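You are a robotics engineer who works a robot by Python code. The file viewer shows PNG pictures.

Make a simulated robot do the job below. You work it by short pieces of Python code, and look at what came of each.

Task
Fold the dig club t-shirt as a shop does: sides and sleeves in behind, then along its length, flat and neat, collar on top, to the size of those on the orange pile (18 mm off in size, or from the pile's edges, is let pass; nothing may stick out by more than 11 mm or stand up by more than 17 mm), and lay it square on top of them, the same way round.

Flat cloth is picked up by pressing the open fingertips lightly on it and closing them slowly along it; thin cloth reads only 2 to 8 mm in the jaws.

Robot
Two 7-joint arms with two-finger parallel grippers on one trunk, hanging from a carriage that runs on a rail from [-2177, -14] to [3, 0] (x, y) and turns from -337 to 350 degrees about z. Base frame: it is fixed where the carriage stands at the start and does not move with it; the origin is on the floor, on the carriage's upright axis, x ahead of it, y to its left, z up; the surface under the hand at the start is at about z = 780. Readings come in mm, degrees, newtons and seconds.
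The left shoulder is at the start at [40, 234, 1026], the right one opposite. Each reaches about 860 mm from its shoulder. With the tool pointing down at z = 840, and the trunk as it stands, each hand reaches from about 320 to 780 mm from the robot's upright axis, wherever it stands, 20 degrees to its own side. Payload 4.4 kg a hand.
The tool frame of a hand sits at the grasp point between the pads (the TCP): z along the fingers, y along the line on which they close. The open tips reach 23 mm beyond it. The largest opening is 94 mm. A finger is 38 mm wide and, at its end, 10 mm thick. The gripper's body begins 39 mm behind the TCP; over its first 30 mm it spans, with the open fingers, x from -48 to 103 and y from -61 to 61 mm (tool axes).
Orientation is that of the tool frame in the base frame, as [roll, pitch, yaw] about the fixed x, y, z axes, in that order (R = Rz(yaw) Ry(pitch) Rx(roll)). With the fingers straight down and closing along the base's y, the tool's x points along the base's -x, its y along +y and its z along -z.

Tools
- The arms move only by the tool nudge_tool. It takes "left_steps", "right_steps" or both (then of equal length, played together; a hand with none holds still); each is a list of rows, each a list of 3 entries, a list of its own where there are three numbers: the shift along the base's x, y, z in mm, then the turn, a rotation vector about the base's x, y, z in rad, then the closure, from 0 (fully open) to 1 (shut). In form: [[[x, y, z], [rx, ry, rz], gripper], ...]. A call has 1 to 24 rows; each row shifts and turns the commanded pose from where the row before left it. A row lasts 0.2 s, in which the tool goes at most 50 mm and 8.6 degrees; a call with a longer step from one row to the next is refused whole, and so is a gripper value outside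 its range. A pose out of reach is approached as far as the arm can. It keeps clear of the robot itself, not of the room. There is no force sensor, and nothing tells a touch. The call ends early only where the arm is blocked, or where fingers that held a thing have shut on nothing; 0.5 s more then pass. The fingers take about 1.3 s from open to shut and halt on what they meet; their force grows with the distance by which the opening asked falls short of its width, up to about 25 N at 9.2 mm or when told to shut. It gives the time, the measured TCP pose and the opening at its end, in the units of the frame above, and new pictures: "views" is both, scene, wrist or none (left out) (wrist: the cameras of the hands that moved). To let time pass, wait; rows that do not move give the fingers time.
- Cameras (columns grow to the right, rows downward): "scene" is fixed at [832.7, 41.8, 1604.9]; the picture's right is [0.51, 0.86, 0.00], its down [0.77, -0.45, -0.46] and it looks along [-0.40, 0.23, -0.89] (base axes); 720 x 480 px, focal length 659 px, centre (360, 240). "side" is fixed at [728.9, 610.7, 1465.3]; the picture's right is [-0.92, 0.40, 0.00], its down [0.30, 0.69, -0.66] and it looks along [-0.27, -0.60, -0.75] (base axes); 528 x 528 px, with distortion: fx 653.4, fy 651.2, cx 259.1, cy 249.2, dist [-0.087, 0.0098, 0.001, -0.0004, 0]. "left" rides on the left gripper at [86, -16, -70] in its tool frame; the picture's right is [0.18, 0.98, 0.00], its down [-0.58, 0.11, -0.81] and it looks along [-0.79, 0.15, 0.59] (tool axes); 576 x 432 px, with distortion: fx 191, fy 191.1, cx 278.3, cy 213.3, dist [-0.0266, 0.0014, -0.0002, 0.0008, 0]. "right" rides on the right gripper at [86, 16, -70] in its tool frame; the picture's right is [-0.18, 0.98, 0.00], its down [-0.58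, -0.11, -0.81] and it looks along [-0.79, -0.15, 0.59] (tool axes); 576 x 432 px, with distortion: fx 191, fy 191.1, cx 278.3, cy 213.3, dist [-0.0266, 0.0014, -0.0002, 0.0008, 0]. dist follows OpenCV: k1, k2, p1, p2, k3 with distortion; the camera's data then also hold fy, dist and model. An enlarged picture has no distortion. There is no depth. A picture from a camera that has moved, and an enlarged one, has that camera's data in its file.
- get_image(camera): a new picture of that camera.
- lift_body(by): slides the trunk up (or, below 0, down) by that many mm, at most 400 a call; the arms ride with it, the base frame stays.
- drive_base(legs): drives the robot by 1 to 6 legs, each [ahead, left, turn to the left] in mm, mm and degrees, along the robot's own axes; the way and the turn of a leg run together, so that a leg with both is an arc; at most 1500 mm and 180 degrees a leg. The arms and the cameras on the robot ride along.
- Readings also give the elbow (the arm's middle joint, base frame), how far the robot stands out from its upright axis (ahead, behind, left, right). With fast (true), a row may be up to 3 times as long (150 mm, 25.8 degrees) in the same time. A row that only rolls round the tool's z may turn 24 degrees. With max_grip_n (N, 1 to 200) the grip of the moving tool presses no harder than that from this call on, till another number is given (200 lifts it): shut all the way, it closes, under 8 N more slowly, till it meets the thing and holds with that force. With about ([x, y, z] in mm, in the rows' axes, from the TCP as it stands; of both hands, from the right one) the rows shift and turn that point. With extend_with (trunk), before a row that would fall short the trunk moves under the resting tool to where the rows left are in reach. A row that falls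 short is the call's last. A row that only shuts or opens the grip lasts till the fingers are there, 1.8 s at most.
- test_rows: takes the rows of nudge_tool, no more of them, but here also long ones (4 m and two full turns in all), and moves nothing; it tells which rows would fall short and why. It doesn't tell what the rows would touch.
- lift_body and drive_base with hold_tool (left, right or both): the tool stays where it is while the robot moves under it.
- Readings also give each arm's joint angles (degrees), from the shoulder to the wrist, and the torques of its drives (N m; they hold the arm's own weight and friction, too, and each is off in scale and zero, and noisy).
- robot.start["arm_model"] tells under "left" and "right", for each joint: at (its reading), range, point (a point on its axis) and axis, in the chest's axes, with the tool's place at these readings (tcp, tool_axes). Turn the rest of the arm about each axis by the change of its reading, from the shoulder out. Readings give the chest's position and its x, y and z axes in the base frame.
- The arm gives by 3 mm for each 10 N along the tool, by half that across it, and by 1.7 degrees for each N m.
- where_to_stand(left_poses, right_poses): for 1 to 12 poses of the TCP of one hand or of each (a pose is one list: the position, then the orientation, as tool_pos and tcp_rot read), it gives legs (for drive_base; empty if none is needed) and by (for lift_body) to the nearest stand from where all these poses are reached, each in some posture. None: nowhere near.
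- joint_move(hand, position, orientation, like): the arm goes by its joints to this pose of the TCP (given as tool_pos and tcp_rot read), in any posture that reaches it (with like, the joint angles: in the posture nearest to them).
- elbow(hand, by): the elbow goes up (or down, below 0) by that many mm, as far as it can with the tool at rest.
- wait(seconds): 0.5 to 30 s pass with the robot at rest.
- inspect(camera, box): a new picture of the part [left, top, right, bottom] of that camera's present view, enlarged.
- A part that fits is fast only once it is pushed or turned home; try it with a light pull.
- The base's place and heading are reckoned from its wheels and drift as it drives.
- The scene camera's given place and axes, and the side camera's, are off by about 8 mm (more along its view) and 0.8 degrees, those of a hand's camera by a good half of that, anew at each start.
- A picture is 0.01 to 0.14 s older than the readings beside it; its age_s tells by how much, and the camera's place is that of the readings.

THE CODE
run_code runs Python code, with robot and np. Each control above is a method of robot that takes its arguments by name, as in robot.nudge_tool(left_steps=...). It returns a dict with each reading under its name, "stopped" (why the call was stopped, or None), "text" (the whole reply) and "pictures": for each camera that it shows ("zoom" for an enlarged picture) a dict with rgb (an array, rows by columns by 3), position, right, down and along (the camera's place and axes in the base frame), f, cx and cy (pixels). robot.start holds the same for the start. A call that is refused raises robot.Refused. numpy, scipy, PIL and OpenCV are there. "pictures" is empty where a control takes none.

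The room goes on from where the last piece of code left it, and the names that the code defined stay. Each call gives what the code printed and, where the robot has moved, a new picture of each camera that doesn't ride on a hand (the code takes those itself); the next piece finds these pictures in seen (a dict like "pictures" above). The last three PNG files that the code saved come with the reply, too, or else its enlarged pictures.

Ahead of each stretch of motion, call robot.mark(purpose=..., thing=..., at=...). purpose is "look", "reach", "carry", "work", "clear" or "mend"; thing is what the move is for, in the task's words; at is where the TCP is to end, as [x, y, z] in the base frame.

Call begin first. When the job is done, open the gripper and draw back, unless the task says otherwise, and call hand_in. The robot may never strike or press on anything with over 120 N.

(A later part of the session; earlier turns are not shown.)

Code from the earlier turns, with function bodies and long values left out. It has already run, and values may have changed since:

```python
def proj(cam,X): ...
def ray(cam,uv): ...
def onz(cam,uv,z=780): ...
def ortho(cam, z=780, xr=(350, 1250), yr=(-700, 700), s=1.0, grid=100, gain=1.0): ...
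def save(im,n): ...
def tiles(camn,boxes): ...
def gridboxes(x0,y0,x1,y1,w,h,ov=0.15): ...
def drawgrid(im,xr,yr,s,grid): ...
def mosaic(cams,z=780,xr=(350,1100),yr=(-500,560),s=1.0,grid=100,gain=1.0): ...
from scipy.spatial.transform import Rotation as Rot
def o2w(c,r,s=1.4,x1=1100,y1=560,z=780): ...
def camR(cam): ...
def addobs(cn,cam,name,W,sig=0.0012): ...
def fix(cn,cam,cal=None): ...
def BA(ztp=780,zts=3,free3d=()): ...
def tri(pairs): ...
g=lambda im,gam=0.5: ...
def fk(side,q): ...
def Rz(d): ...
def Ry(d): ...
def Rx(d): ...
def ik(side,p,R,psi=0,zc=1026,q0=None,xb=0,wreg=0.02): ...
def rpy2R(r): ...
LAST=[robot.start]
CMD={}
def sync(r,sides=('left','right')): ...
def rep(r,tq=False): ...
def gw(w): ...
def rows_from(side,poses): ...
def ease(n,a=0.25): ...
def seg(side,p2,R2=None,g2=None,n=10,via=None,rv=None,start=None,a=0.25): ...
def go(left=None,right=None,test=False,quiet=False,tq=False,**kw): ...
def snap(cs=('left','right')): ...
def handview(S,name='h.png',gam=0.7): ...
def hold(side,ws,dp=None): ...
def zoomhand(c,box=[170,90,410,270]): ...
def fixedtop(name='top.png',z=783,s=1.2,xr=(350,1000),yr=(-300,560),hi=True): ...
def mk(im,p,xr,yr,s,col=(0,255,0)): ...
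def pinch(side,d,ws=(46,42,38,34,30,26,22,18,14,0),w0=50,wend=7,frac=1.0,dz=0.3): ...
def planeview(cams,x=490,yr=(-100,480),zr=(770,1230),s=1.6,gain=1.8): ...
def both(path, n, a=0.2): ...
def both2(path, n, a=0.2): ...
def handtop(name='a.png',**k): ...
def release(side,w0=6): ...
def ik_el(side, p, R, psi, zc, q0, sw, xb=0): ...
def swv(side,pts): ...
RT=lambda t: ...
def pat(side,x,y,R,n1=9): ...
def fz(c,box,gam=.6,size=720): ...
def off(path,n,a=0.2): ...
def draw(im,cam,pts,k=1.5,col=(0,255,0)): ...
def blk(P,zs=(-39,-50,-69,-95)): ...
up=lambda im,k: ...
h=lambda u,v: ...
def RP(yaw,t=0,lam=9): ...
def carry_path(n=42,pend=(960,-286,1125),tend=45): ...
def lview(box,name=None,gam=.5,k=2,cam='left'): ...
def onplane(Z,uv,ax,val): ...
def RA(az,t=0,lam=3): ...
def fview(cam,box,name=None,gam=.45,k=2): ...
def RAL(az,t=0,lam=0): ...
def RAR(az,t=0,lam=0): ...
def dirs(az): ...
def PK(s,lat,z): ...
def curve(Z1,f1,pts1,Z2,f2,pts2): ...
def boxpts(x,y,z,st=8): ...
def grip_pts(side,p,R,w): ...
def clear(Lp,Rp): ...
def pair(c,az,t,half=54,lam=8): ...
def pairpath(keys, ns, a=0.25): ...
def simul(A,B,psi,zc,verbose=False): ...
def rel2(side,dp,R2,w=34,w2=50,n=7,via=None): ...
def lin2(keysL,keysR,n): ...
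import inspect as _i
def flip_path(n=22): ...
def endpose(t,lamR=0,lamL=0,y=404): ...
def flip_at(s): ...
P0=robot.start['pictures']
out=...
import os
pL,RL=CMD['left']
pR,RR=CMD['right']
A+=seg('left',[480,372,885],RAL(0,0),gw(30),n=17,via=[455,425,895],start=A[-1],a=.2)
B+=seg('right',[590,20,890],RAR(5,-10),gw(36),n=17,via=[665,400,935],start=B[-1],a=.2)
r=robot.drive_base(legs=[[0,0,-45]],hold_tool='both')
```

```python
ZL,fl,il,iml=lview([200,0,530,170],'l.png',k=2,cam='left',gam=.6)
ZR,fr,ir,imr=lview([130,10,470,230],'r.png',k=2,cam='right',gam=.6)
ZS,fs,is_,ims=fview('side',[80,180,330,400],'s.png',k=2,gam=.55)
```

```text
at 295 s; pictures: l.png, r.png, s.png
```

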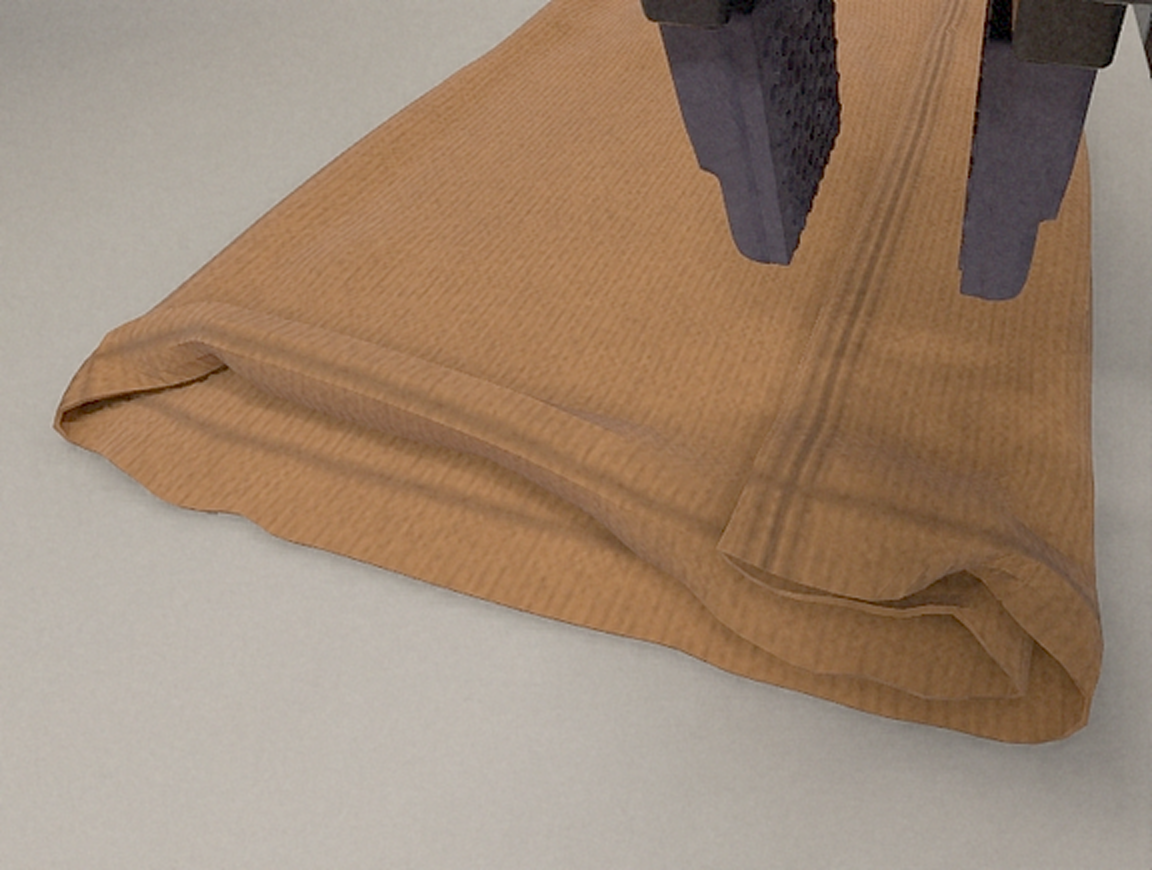

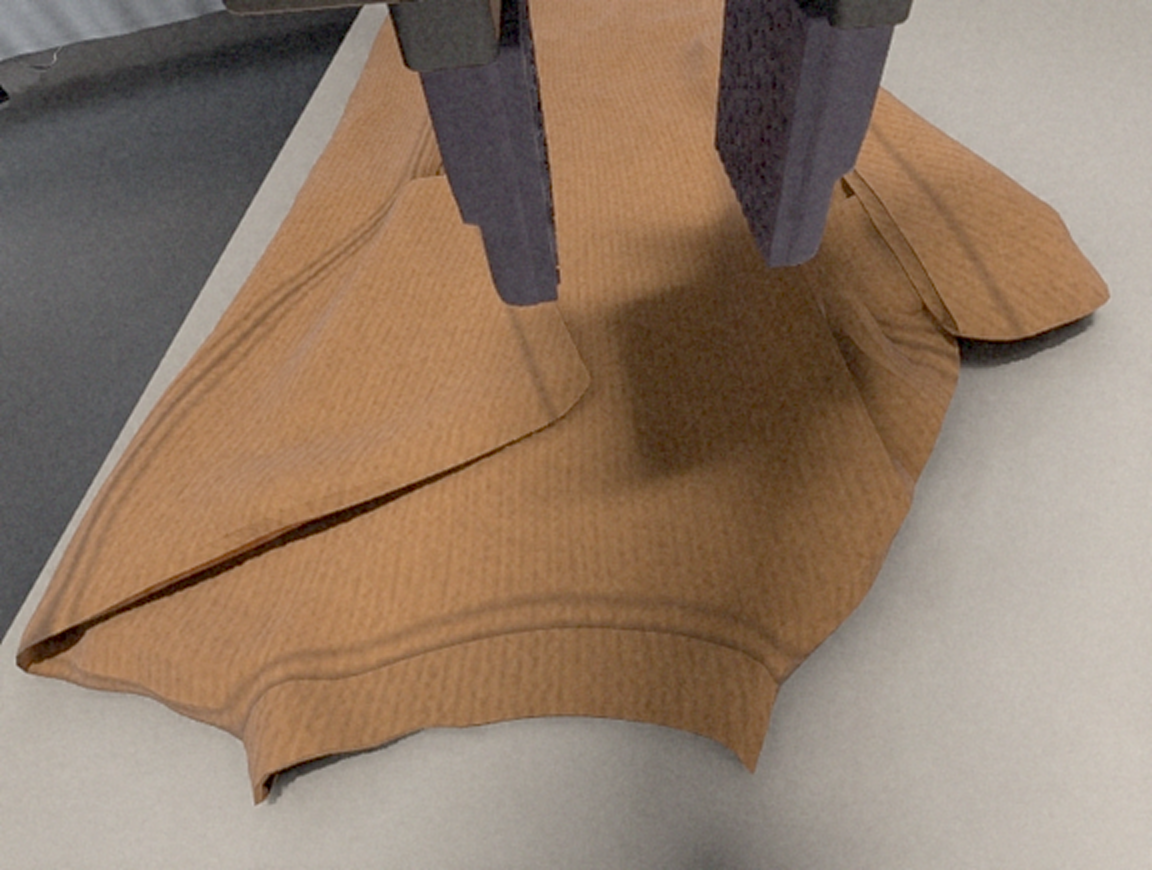

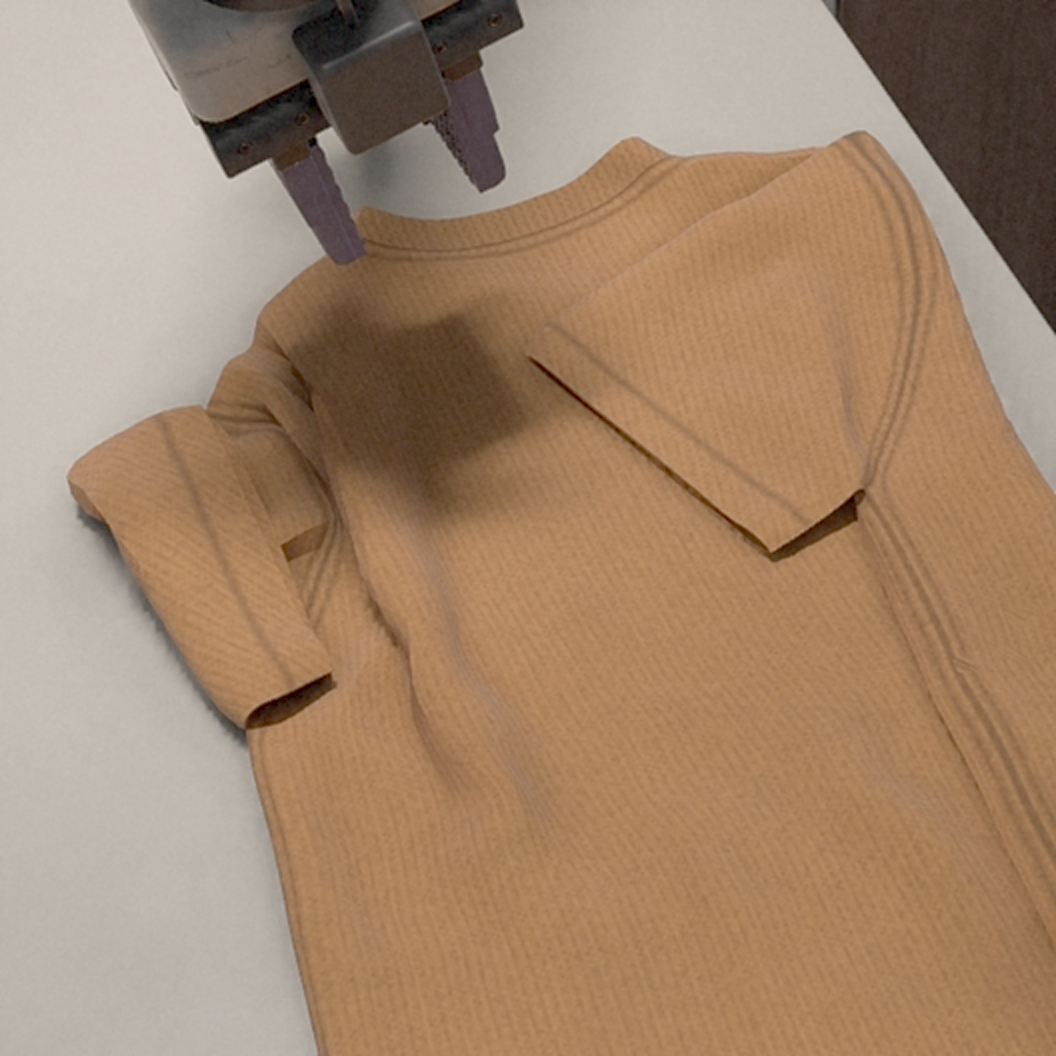

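```python
for nm,a_,b_ in (('corner',(590,378),(528,356)),('stitch top',(555,425),(549,323)),('near neck',(260,803),(636,138)),('far neck',(752,771),(360,207)),('near shoulder',(18,660),(862,132)),('far sleeve corner',(958,336),(207,407)),('far sleeve tip',(1109,296),(68,477)),('far sleeve low corner',(843,175),(329,675))):
    print(nm,tri([(ZR,fr(*a_)),(ZS,fs(*b_))]))
for uv in ((590,378),(555,425),(400,488),(250,540),(100,610)):
    print(uv,[onz(ZR,fr(*uv),z)[0].round(1) for z in (785,790,795)])
for uv in ((528,356),(549,323),(620,270),(700,222),(780,180),(830,146)):
    print(uv,[onz(ZS,fs(*uv),z)[0].round(1) for z in (785,790,795)])
```

```text
corner (array([556.34053904,  36.3921455 , 788.96178799]), [0.1, 0.1])
stitch top (array([544.98995591,  24.7476063 , 787.96697768]), [0.3, 0.3])
near neck (array([486.21464362, -42.2340425 , 791.21268678]), [0.0, 0.0])
far neck (array([585.84235783, -49.37069712, 790.47507449]), [0.0, 0.0])
near shoulder (array([413.16244816, -10.71040462, 793.81508052]), [0.1, 0.1])
far sleeve corner (array([660.31739358,  23.10883693, 797.66759912]), [0.1, 0.1])
far sleeve tip (array([707.56521648,  29.10496558, 792.2593461 ]), [0.3, 0.3])
far sleeve low corner (array([657.61214146, 116.46817345, 769.98240873]), [4.5, 4.5])
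(590, 378) [array([555.3,  38.7, 785. ]), array([556.4,  35.8, 790. ]), array([557.6,  32.9, 795. ])]
(555, 425) [array([544.5,  26.2, 785. ]), array([545.9,  23.7, 790. ]), array([547.3,  21.1, 795. ])]
(400, 488) [array([499.5,  16.7, 785. ]), array([502.2,  14.4, 790. ]), array([504.9,  12.1, 795. ])]
(250, 540) [array([457.9,  10.4, 785. ]), array([461.8,   8.3, 790. ]), array([465.7,   6.2, 795. ])]
(100, 610) [array([420.8,   0. , 785. ]), array([425.8,  -1.8, 790. ]), array([430.7,  -3.6, 795. ])]
(528, 356) [array([555.5,  33.1, 785. ]), array([556.7,  37.3, 790. ]), array([558. ,  41.5, 795. ])]
(549, 323) [array([543.9,  22.1, 785. ]), array([545.2,  26.4, 790. ]), array([546.6,  30.7, 795. ])]
(620, 270) [array([513.1,   9.1, 785. ]), array([514.7,  13.5, 790. ]), array([516.3,  17.9, 795. ])]
(700, 222) [array([479.3,  -0.9, 785. ]), array([481.1,   3.5, 790. ]), array([482.9,   8. , 795. ])]
(780, 180) [array([445.5,  -8.6, 785. ]), array([447.6,  -4.1, 790. ]), array([449.7,   0.5, 795. ])]
(830, 146) [array([422.3, -17. , 785. ]), array([424.6, -12.4, 790. ]), array([426.8,  -7.9, 795. ])]
at 295 s; pictures: none, as the robot has not moved
```

```python
n20=dirs(20)[0]; E=np.array([549.5,55,0])
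Rg=RAR(20,-2); pg=E+(-20+19)*n20+[0,0,806.3]
B=seg('right',pg+[0,0,16],Rg,gw(38),n=7,via=pg+[8,-8,55]); B+=seg('right',pg,n=4,start=B[-1])
A=seg('left',[466,388,824],RAL(0,0),gw(28),n=7); A+=seg('left',[466,388,806],n=4,start=A[-1])
# check of the later peel
def peel(th,Rr_):
    L=256-(100-Rr_)-Rr_*(np.pi-np.radians(th)); t=np.radians(th)
    return 434+Rr_-Rr_*np.sin(t)+L*np.cos(t),782+Rr_+Rr_*np.cos(t)+L*np.sin(t)
Re=RAR(31,-32); simul([A[-1]]*2,[B[-1],(np.array([578,61,790])-Re[:,2]*20,Re,1)],9.2,1049,True)
go(A,B,test=True)
robot.mark(purpose='mend',thing='near sleeve of the dig club t-shirt',at=[float(v) for v in pg.round()])
r=go(A,B,tq=True)
ZR,fr,ir,imr=lview([170,60,390,225],'r.png',k=2,cam='right',gam=.5)
ZL,fl,il,iml=lview([150,20,430,230],'l.png',k=2,cam='left',gam=.5)
```

```text
0 [466. 388. 806.] [  89   54 -102  101   87  -78  -52] 0.0 [ 197.  559. 1040.] | [549.  55. 806.] [  91   17 -105   85   94  -77  -33] 0.0 [ 452. -244. 1047.]
1 [466. 388. 806.] [  89   54 -102  101   87  -78  -52] 0.0 [ 197.  559. 1040.] | [587.  66. 807.] [  84   -3 -101   39  106 -109  -69] 0.0 [ 434. -117. 1006.]
max step [(np.float64(10.8), np.float64(0.1)), (np.float64(16.1), np.float64(2.9))]
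every row is in reach
t 297.6 stopped None base [1.7, 3.6, 9.2] chest [0.1, 0.1, 1051.0] out [610.0, 90.0, 600.0, 390.0]
  left [466.4 388.6 807.3] err [0.4 0.6 1.3] rerr [ 0.2 -0.1  0.2] w 28.2 q [88, 54, -101, 101, 86, -78, -52] elb [196.0, 559.0, 1038.0]
    tq [18.81, 0.22, 8.29, 0.38, -0.04, -0.01, 0.02]
  right [549.   55.  807.2] err [0.4 0.3 0.9] rerr [-0.1 -0.1  0.1] w 37.1 q [91, 17, -105, 85, 94, -77, -34] elb [452.0, -244.0, 1048.0]
    tq [23.37, 0.68, 8.12, -0.58, -0.22, 0.12, -0.26]
at 298 s; pictures: scene, side, r.png, l.png
```

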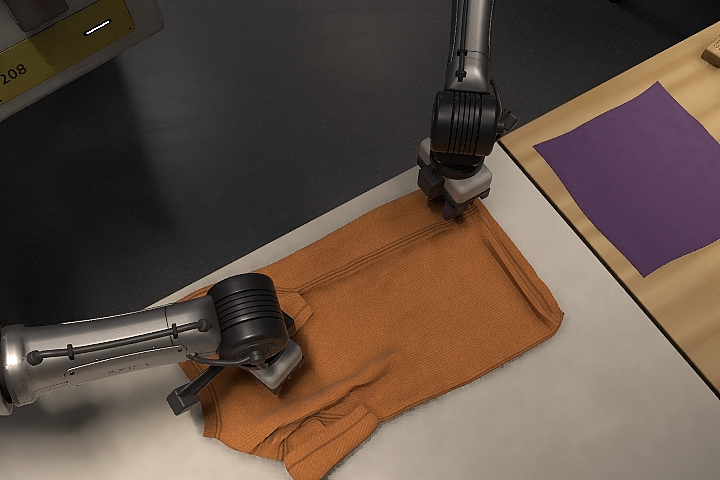

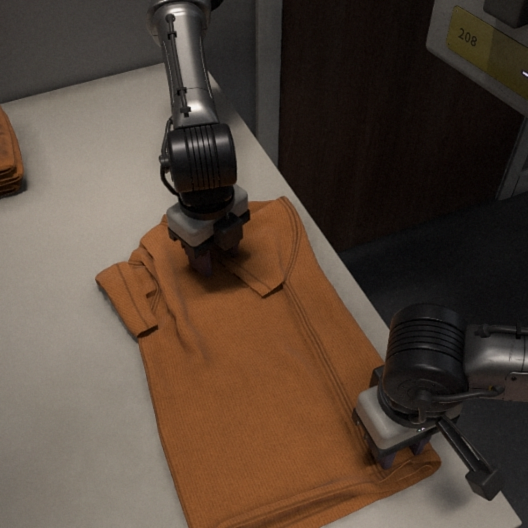

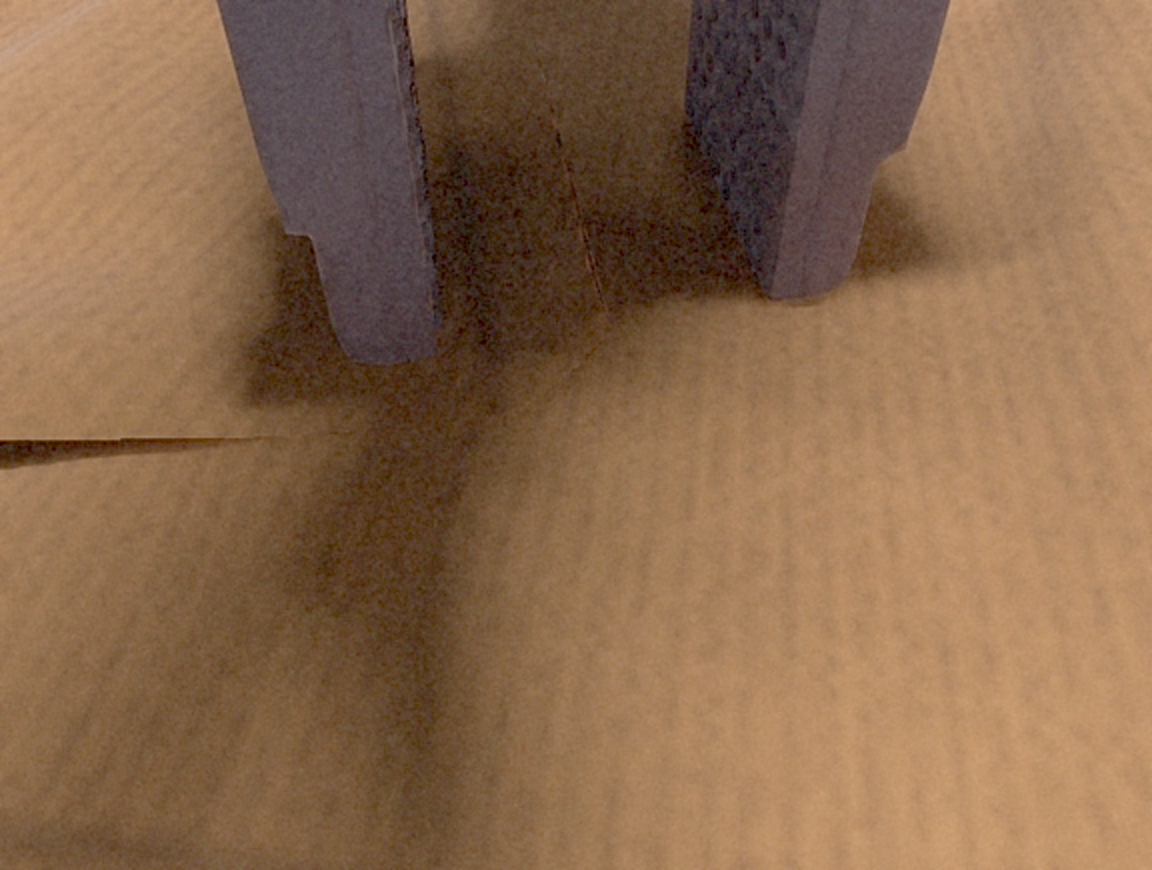

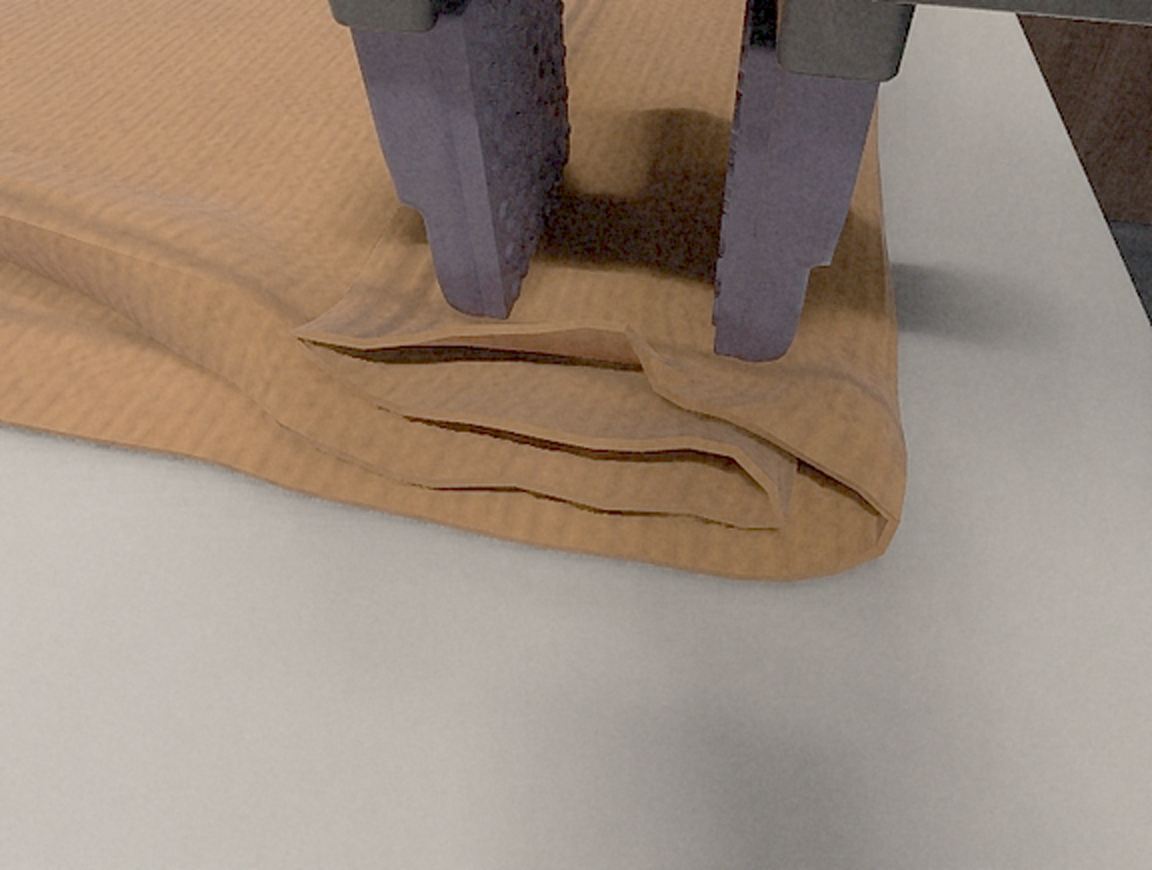

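```python
def asym(side,ws,dirv,w0,wend=3,dz=0):
    # close with the finger on the dirv side standing still; grip orders lead the shift by one row
    p,R=CMD[side]; out=[]; prev=w0
    for w in list(ws)+[ws[-1]]:
        k=(w0-max(prev,wend))/2
        out.append((p+np.array(dirv)*k+np.array([0,0,dz])*k/((w0-wend)/2),R,gw(w))); prev=w
    return out
B=asym('right',[32,27,22,17,0],-n20,37,dz=-0.3); B.append(B[-1])
r=go(None,B,tq=True)
ZR,fr,ir,imr=lview([170,60,390,225],'r.png',k=2,cam='right',gam=.5)
ZS,fs,is_,ims=fview('side',[150,200,310,340],'s.png',k=2,gam=.5)
```

```text
t 300.6 stopped None base [1.7, 3.6, 9.2] chest [0.6, 0.2, 1050.9] out [590.0, 90.0, 600.0, 400.0]
  left [466.8 388.7 807.5] err [0.8 0.7 1.5] rerr [ 0.2 -0.1  0.2] w 28.2 q [88, 54, -101, 101, 86, -78, -52] elb [196.0, 559.0, 1038.0]
    tq [18.9, 0.28, 7.79, -0.04, -0.05, 0.06, -0.03]
  right [533.5  48.8 807.8] err [ 0.9 -0.   1.8] rerr [ 0.2  0.1 -0.1] w 5.1 q [91, 18, -104, 89, 93, -77, -31] elb [452.0, -255.0, 1049.0]
    tq [20.3, -0.04, 7.37, -0.32, -0.21, 0.18, -0.18]
at 301 s; pictures: scene, side, r.png, s.png
```

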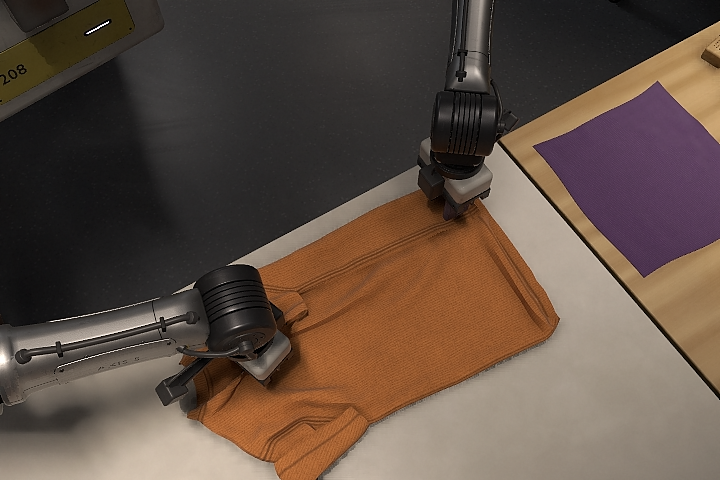

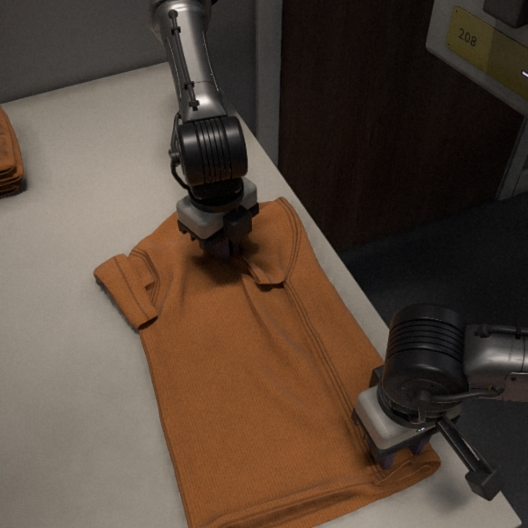

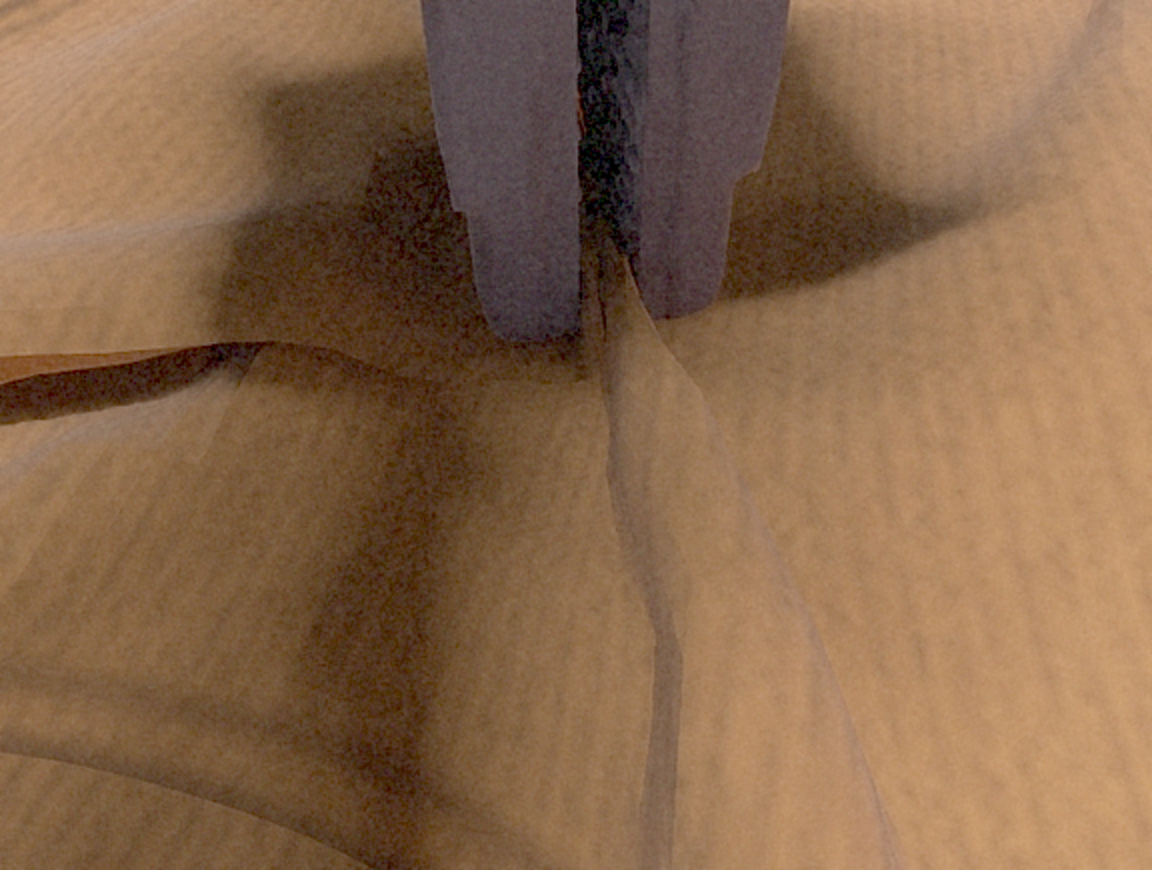

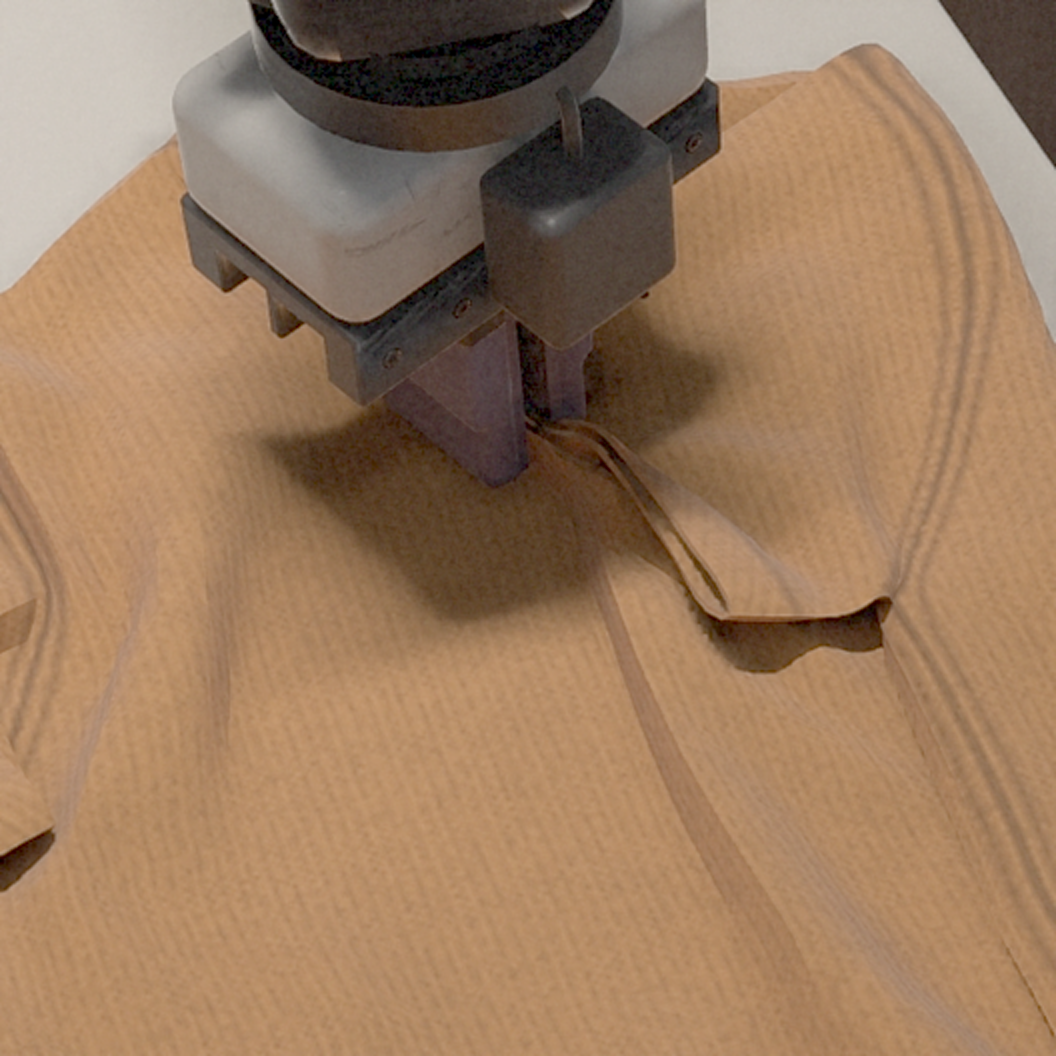

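```python
p,R=CMD['right']; B=[]; prev=5
for w in (15,21,27,33,33):
    B.append((p+n20*(prev-5)/2,R,gw(w))); prev=w
r=go(None,B,tq=True)
ZR,fr,ir,imr=lview([170,60,390,225],'r.png',k=2,cam='right',gam=.5)
ZS,fs,is_,ims=fview('side',[150,200,310,340],'s.png',k=2,gam=.5)
```

```text
t 302.7 stopped None base [1.7, 3.6, 9.2] chest [0.2, 0.1, 1050.9] out [600.0, 90.0, 600.0, 390.0]
  left [466.5 388.6 807.5] err [0.5 0.6 1.5] rerr [ 0.2 -0.1  0.2] w 28.2 q [88, 54, -101, 101, 86, -78, -52] elb [196.0, 559.0, 1038.0]
    tq [18.84, 0.19, 7.7, 0.2, 0.0, 0.03, -0.06]
  right [545.7  53.2 806.7] err [-0.  -0.4  0.7] rerr [ 0.2  0.3 -0.2] w 33.0 q [90, 17, -104, 86, 94, -77, -33] elb [452.0, -247.0, 1046.0]
    tq [22.51, 0.44, 8.17, -0.36, -0.41, 0.2, -0.14]
at 303 s; pictures: scene, side, r.png, s.png
```

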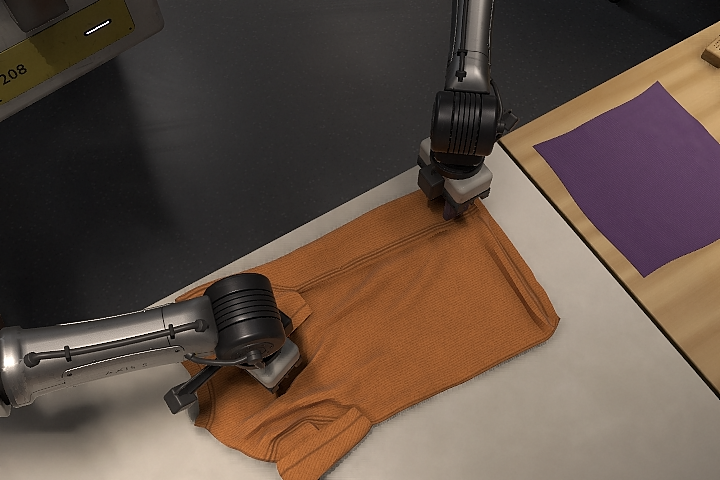

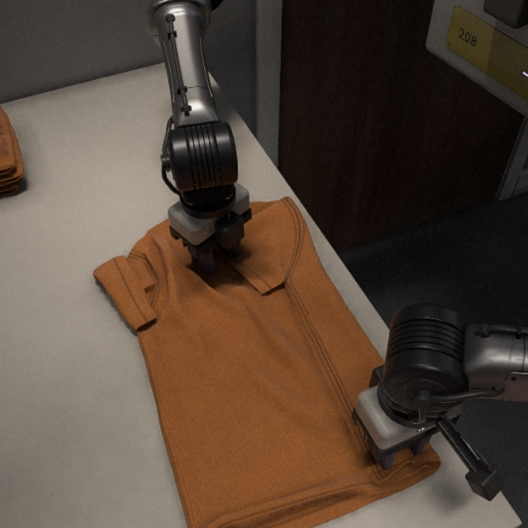

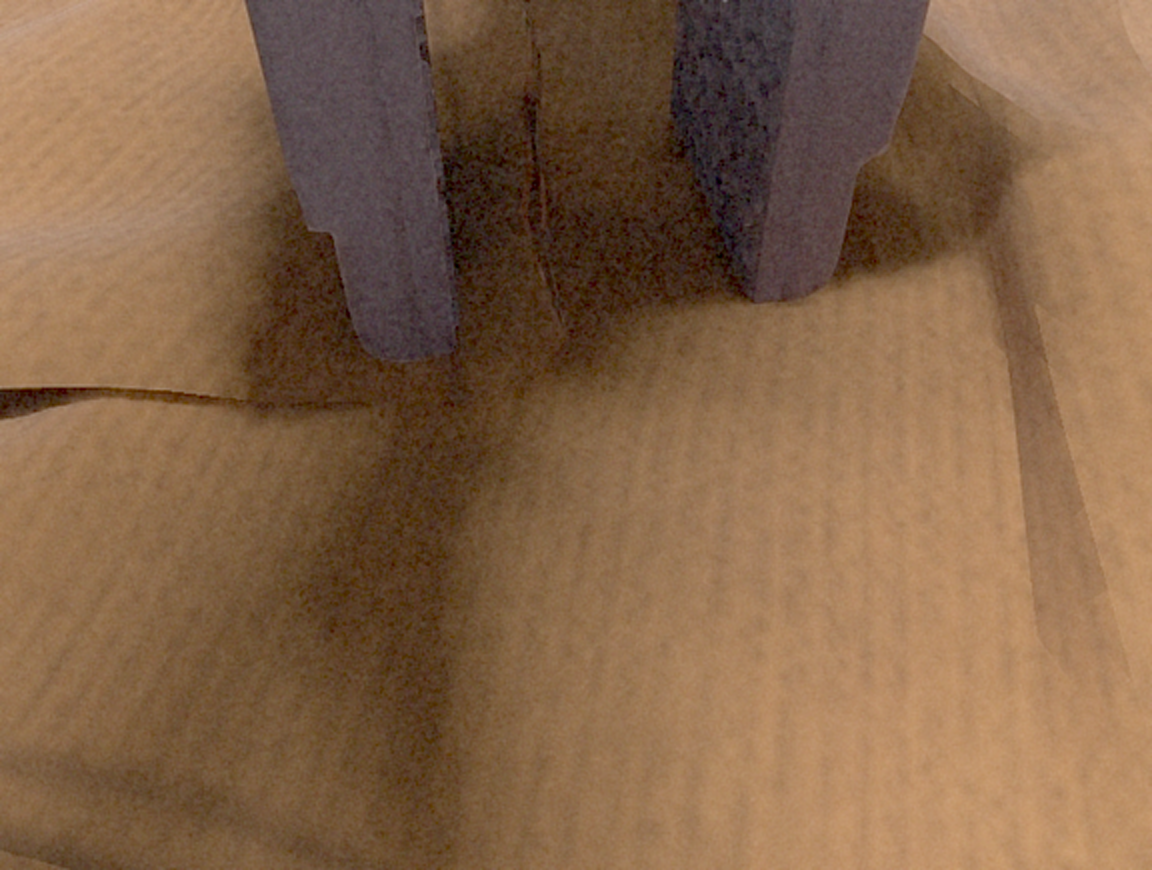

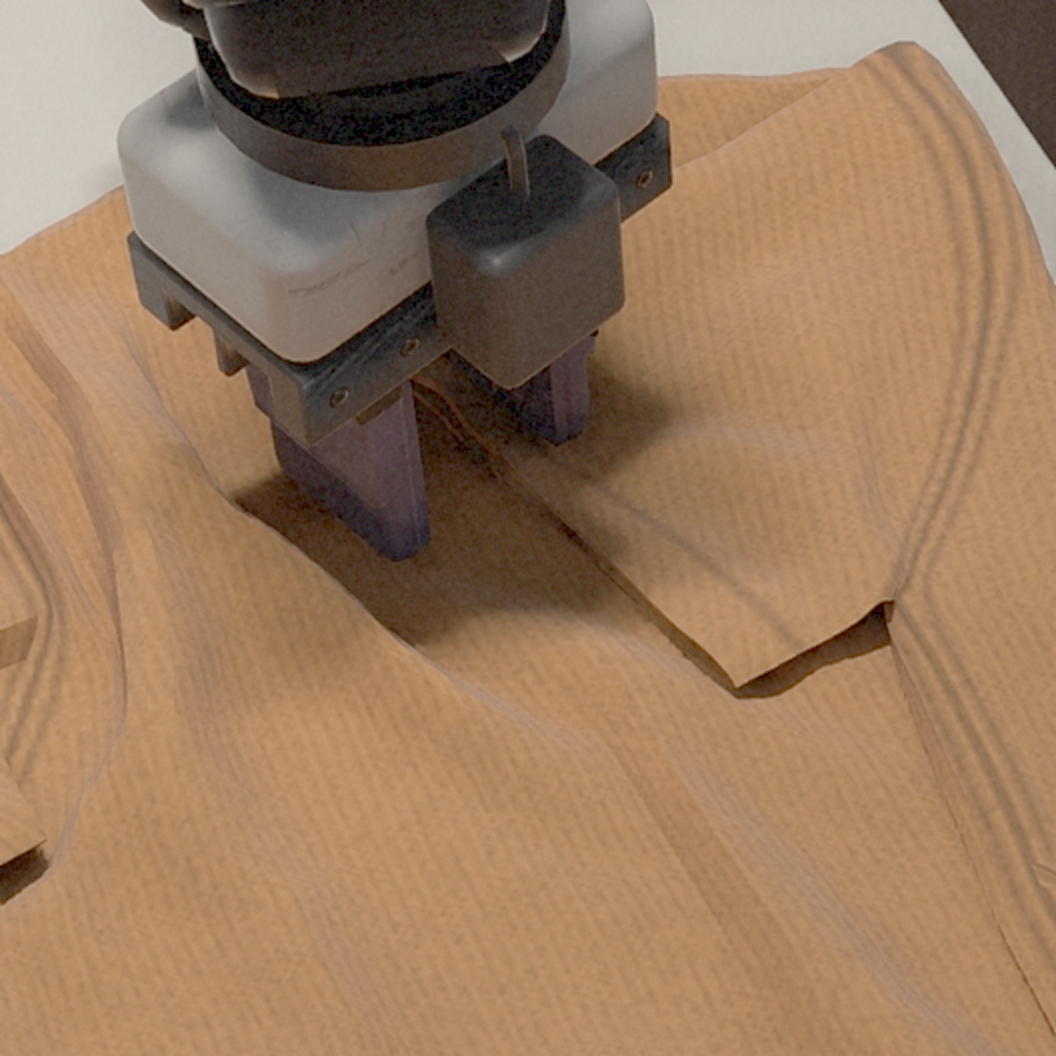

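```python
curve(ZS,fs,[(425,384),(445,403),(470,440),(520,490)],ZR,fr,[(565,332),(548,270),(545,210),(537,130),(530,20)])
p=np.array(LAST[0]['right_tool_pos']);R=rpy2R(LAST[0]['right_tcp_rot'])
for sy in (-1,1):
    for sx in (-19,19):
        q=p+R@np.array([sx,sy*16.5,23]); print(q.round(1),ir(q).round(),is_(q).round())
ZR2,fr2,ir2,imr2=lview([240,120,330,200],'r.png',k=2,cam='right',gam=.35)
ZS2,fs2,is2,ims2=fview('side',[195,245,255,295],'s.png',k=2,gam=.35)
```

```text
(425, 384) [547. 257.] [544.  41. 791.] [0.0, 0.0]
(445, 403) [545. 210.] [542.  48. 791.] [0.1, 0.1]
(470, 440) [542. 181.] [540.  57. 788.] [0.0, 0.0]
(520, 490) [535.  99.] [535.  74. 788.] [0.0, 0.0]
[553.9  76.5 783.2] [664. 120.] [442. 542.]
[566.8  40.7 783. ] [745. 326.] [322. 440.]
[522.9  65.3 784.5] [439. 148.] [561. 454.]
[535.8  29.5 784.3] [463. 371.] [441. 355.]
at 303 s; pictures: r.png, s.png
```

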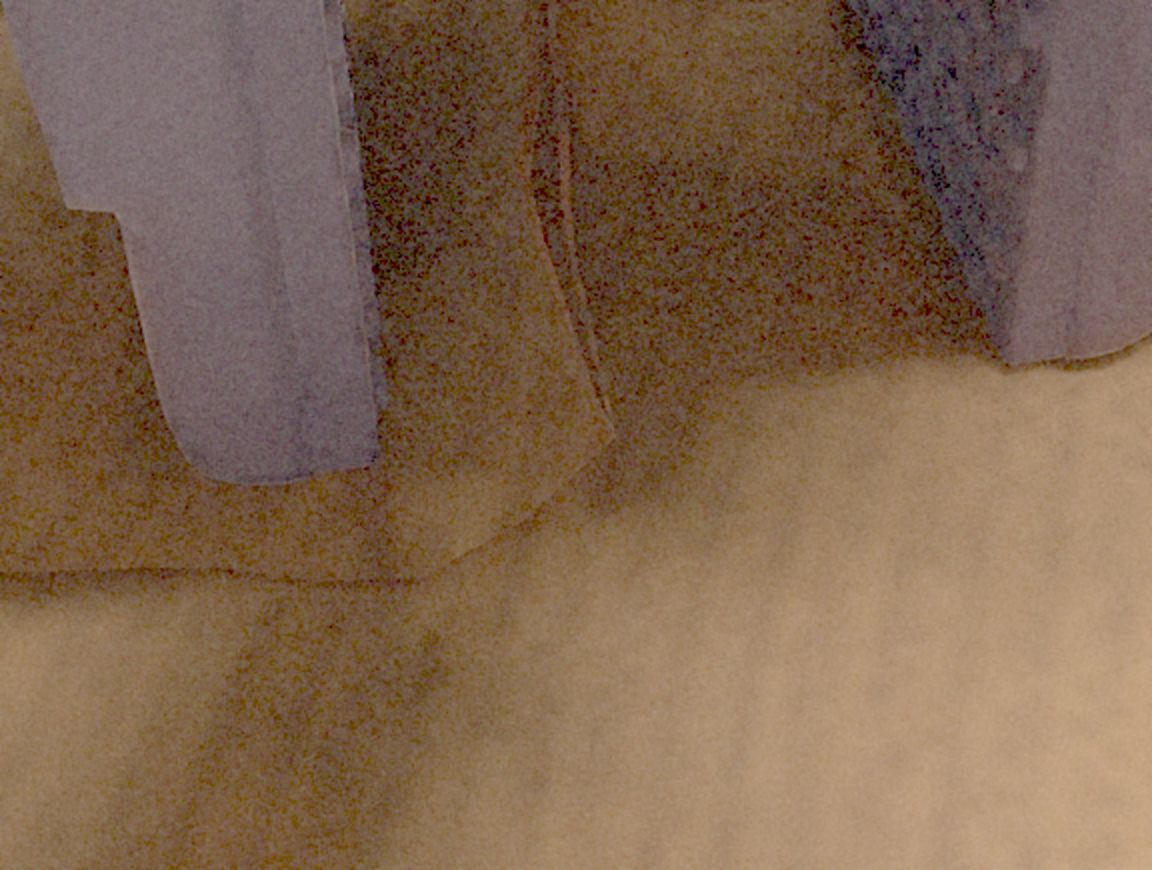

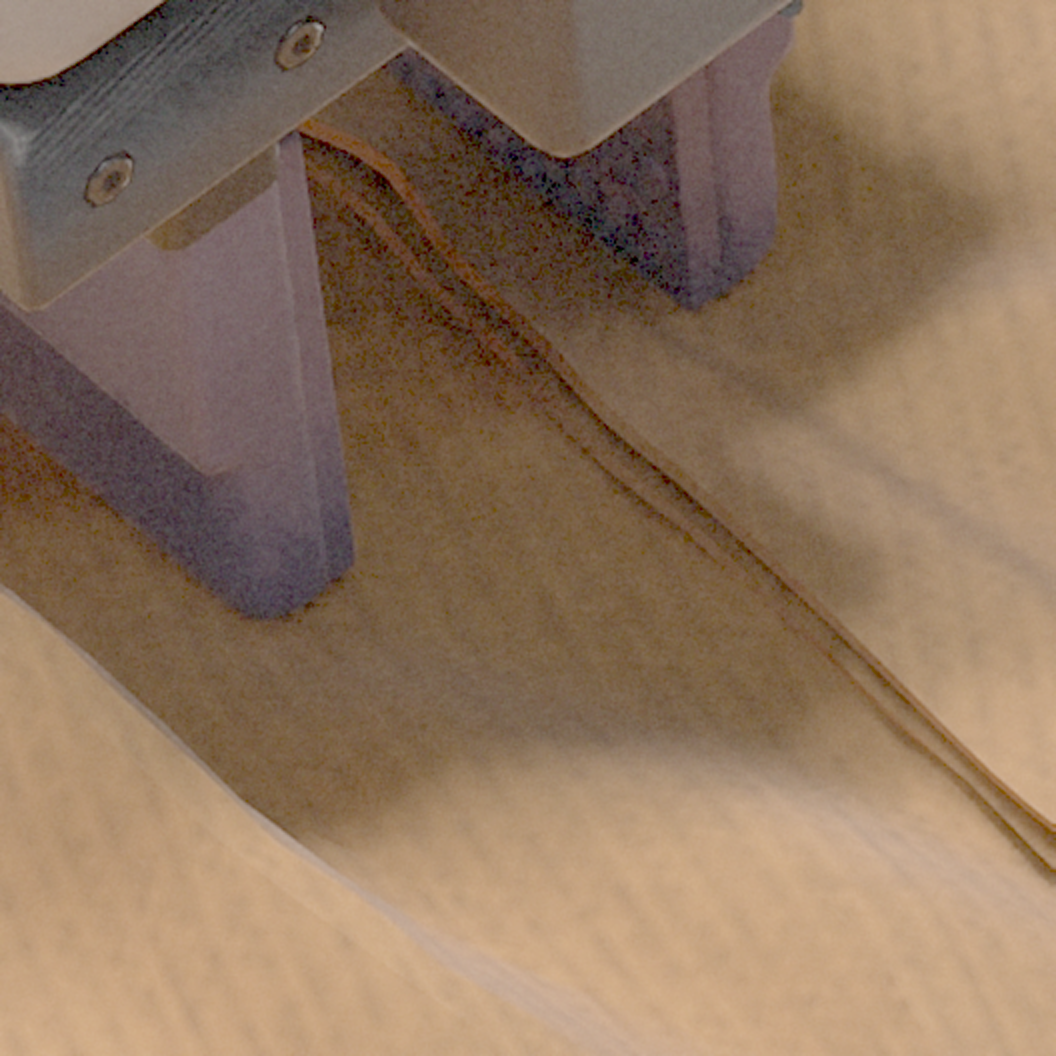

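```python
def about_finger(side,R2,ws,w0,sgn_dir,dz=0,wend=2.5,nrot=2):
    # keep the outer tip edge of the finger that lies toward sgn_dir still, turn to R2, then close
    p,R=CMD[side]
    yv=lambda R_:R_[:,1]*np.sign(R_[:,1]@sgn_dir)
    Q=p+yv(R)*(w0/2+7)+R[:,2]*23+np.array([0,0,dz]); out=[]
    rv=Rot.from_matrix(R2@R.T).as_rotvec()
    for i in range(nrot):
        Ri=Rot.from_rotvec(rv*(i+1)/nrot).as_matrix()@R
        out.append((Q-yv(Ri)*(w0/2+7)-Ri[:,2]*23,Ri,gw(w0)))
    prev=w0
    for w in list(ws)+[ws[-1]]:
        out.append((Q-yv(R2)*(max(prev,wend)/2+7)-R2[:,2]*23,R2,gw(w))); prev=w
    return out
B=about_finger('right',RAR(20,5),[27,21,16,0],33,-n20,dz=-0.3); B.append(B[-1])
for b_ in B: print(b_[0].round(1),round(94*(1-b_[2])))
r=go(None,B,tq=True)
ZR,fr,ir,imr=lview([170,60,390,225],'r.png',k=2,cam='right',gam=.5)
ZS,fs,is_,ims=fview('side',[150,200,310,340],'s.png',k=2,gam=.5)
```

```text
[544.4  53.2 807.1] 33
[543.   52.6 808.5] 33
[543.   52.6 808.5] 27
[540.2  51.6 808.2] 21
[537.4  50.6 808. ] 16
[535.1  49.7 807.8] 0
[528.8  47.5 807.2] 0
[528.8  47.5 807.2] 0
t 305.1 stopped None base [1.7, 3.6, 9.2] chest [0.3, 0.2, 1048.5] out [580.0, 90.0, 600.0, 410.0]
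  left [466.6 388.6 807.4] err [0.6 0.6 1.4] rerr [ 0.2 -0.1  0.2] w 28.2 q [89, 54, -101, 101, 87, -78, -52] elb [196.0, 559.0, 1037.0]
    tq [19.16, 0.32, 8.18, 0.01, 0.0, -0.09, 0.01]
  right [530.   47.3 808.6] err [ 1.2 -0.2  1.4] rerr [-0.2 -0.1 -0.2] w 5.0 q [93, 20, -107, 95, 87, -72, -25] elb [451.0, -265.0, 1058.0]
    tq [21.82, 0.42, 7.69, 0.13, -0.17, -0.08, -0.15]
at 305 s; pictures: scene, side, r.png, s.png
```

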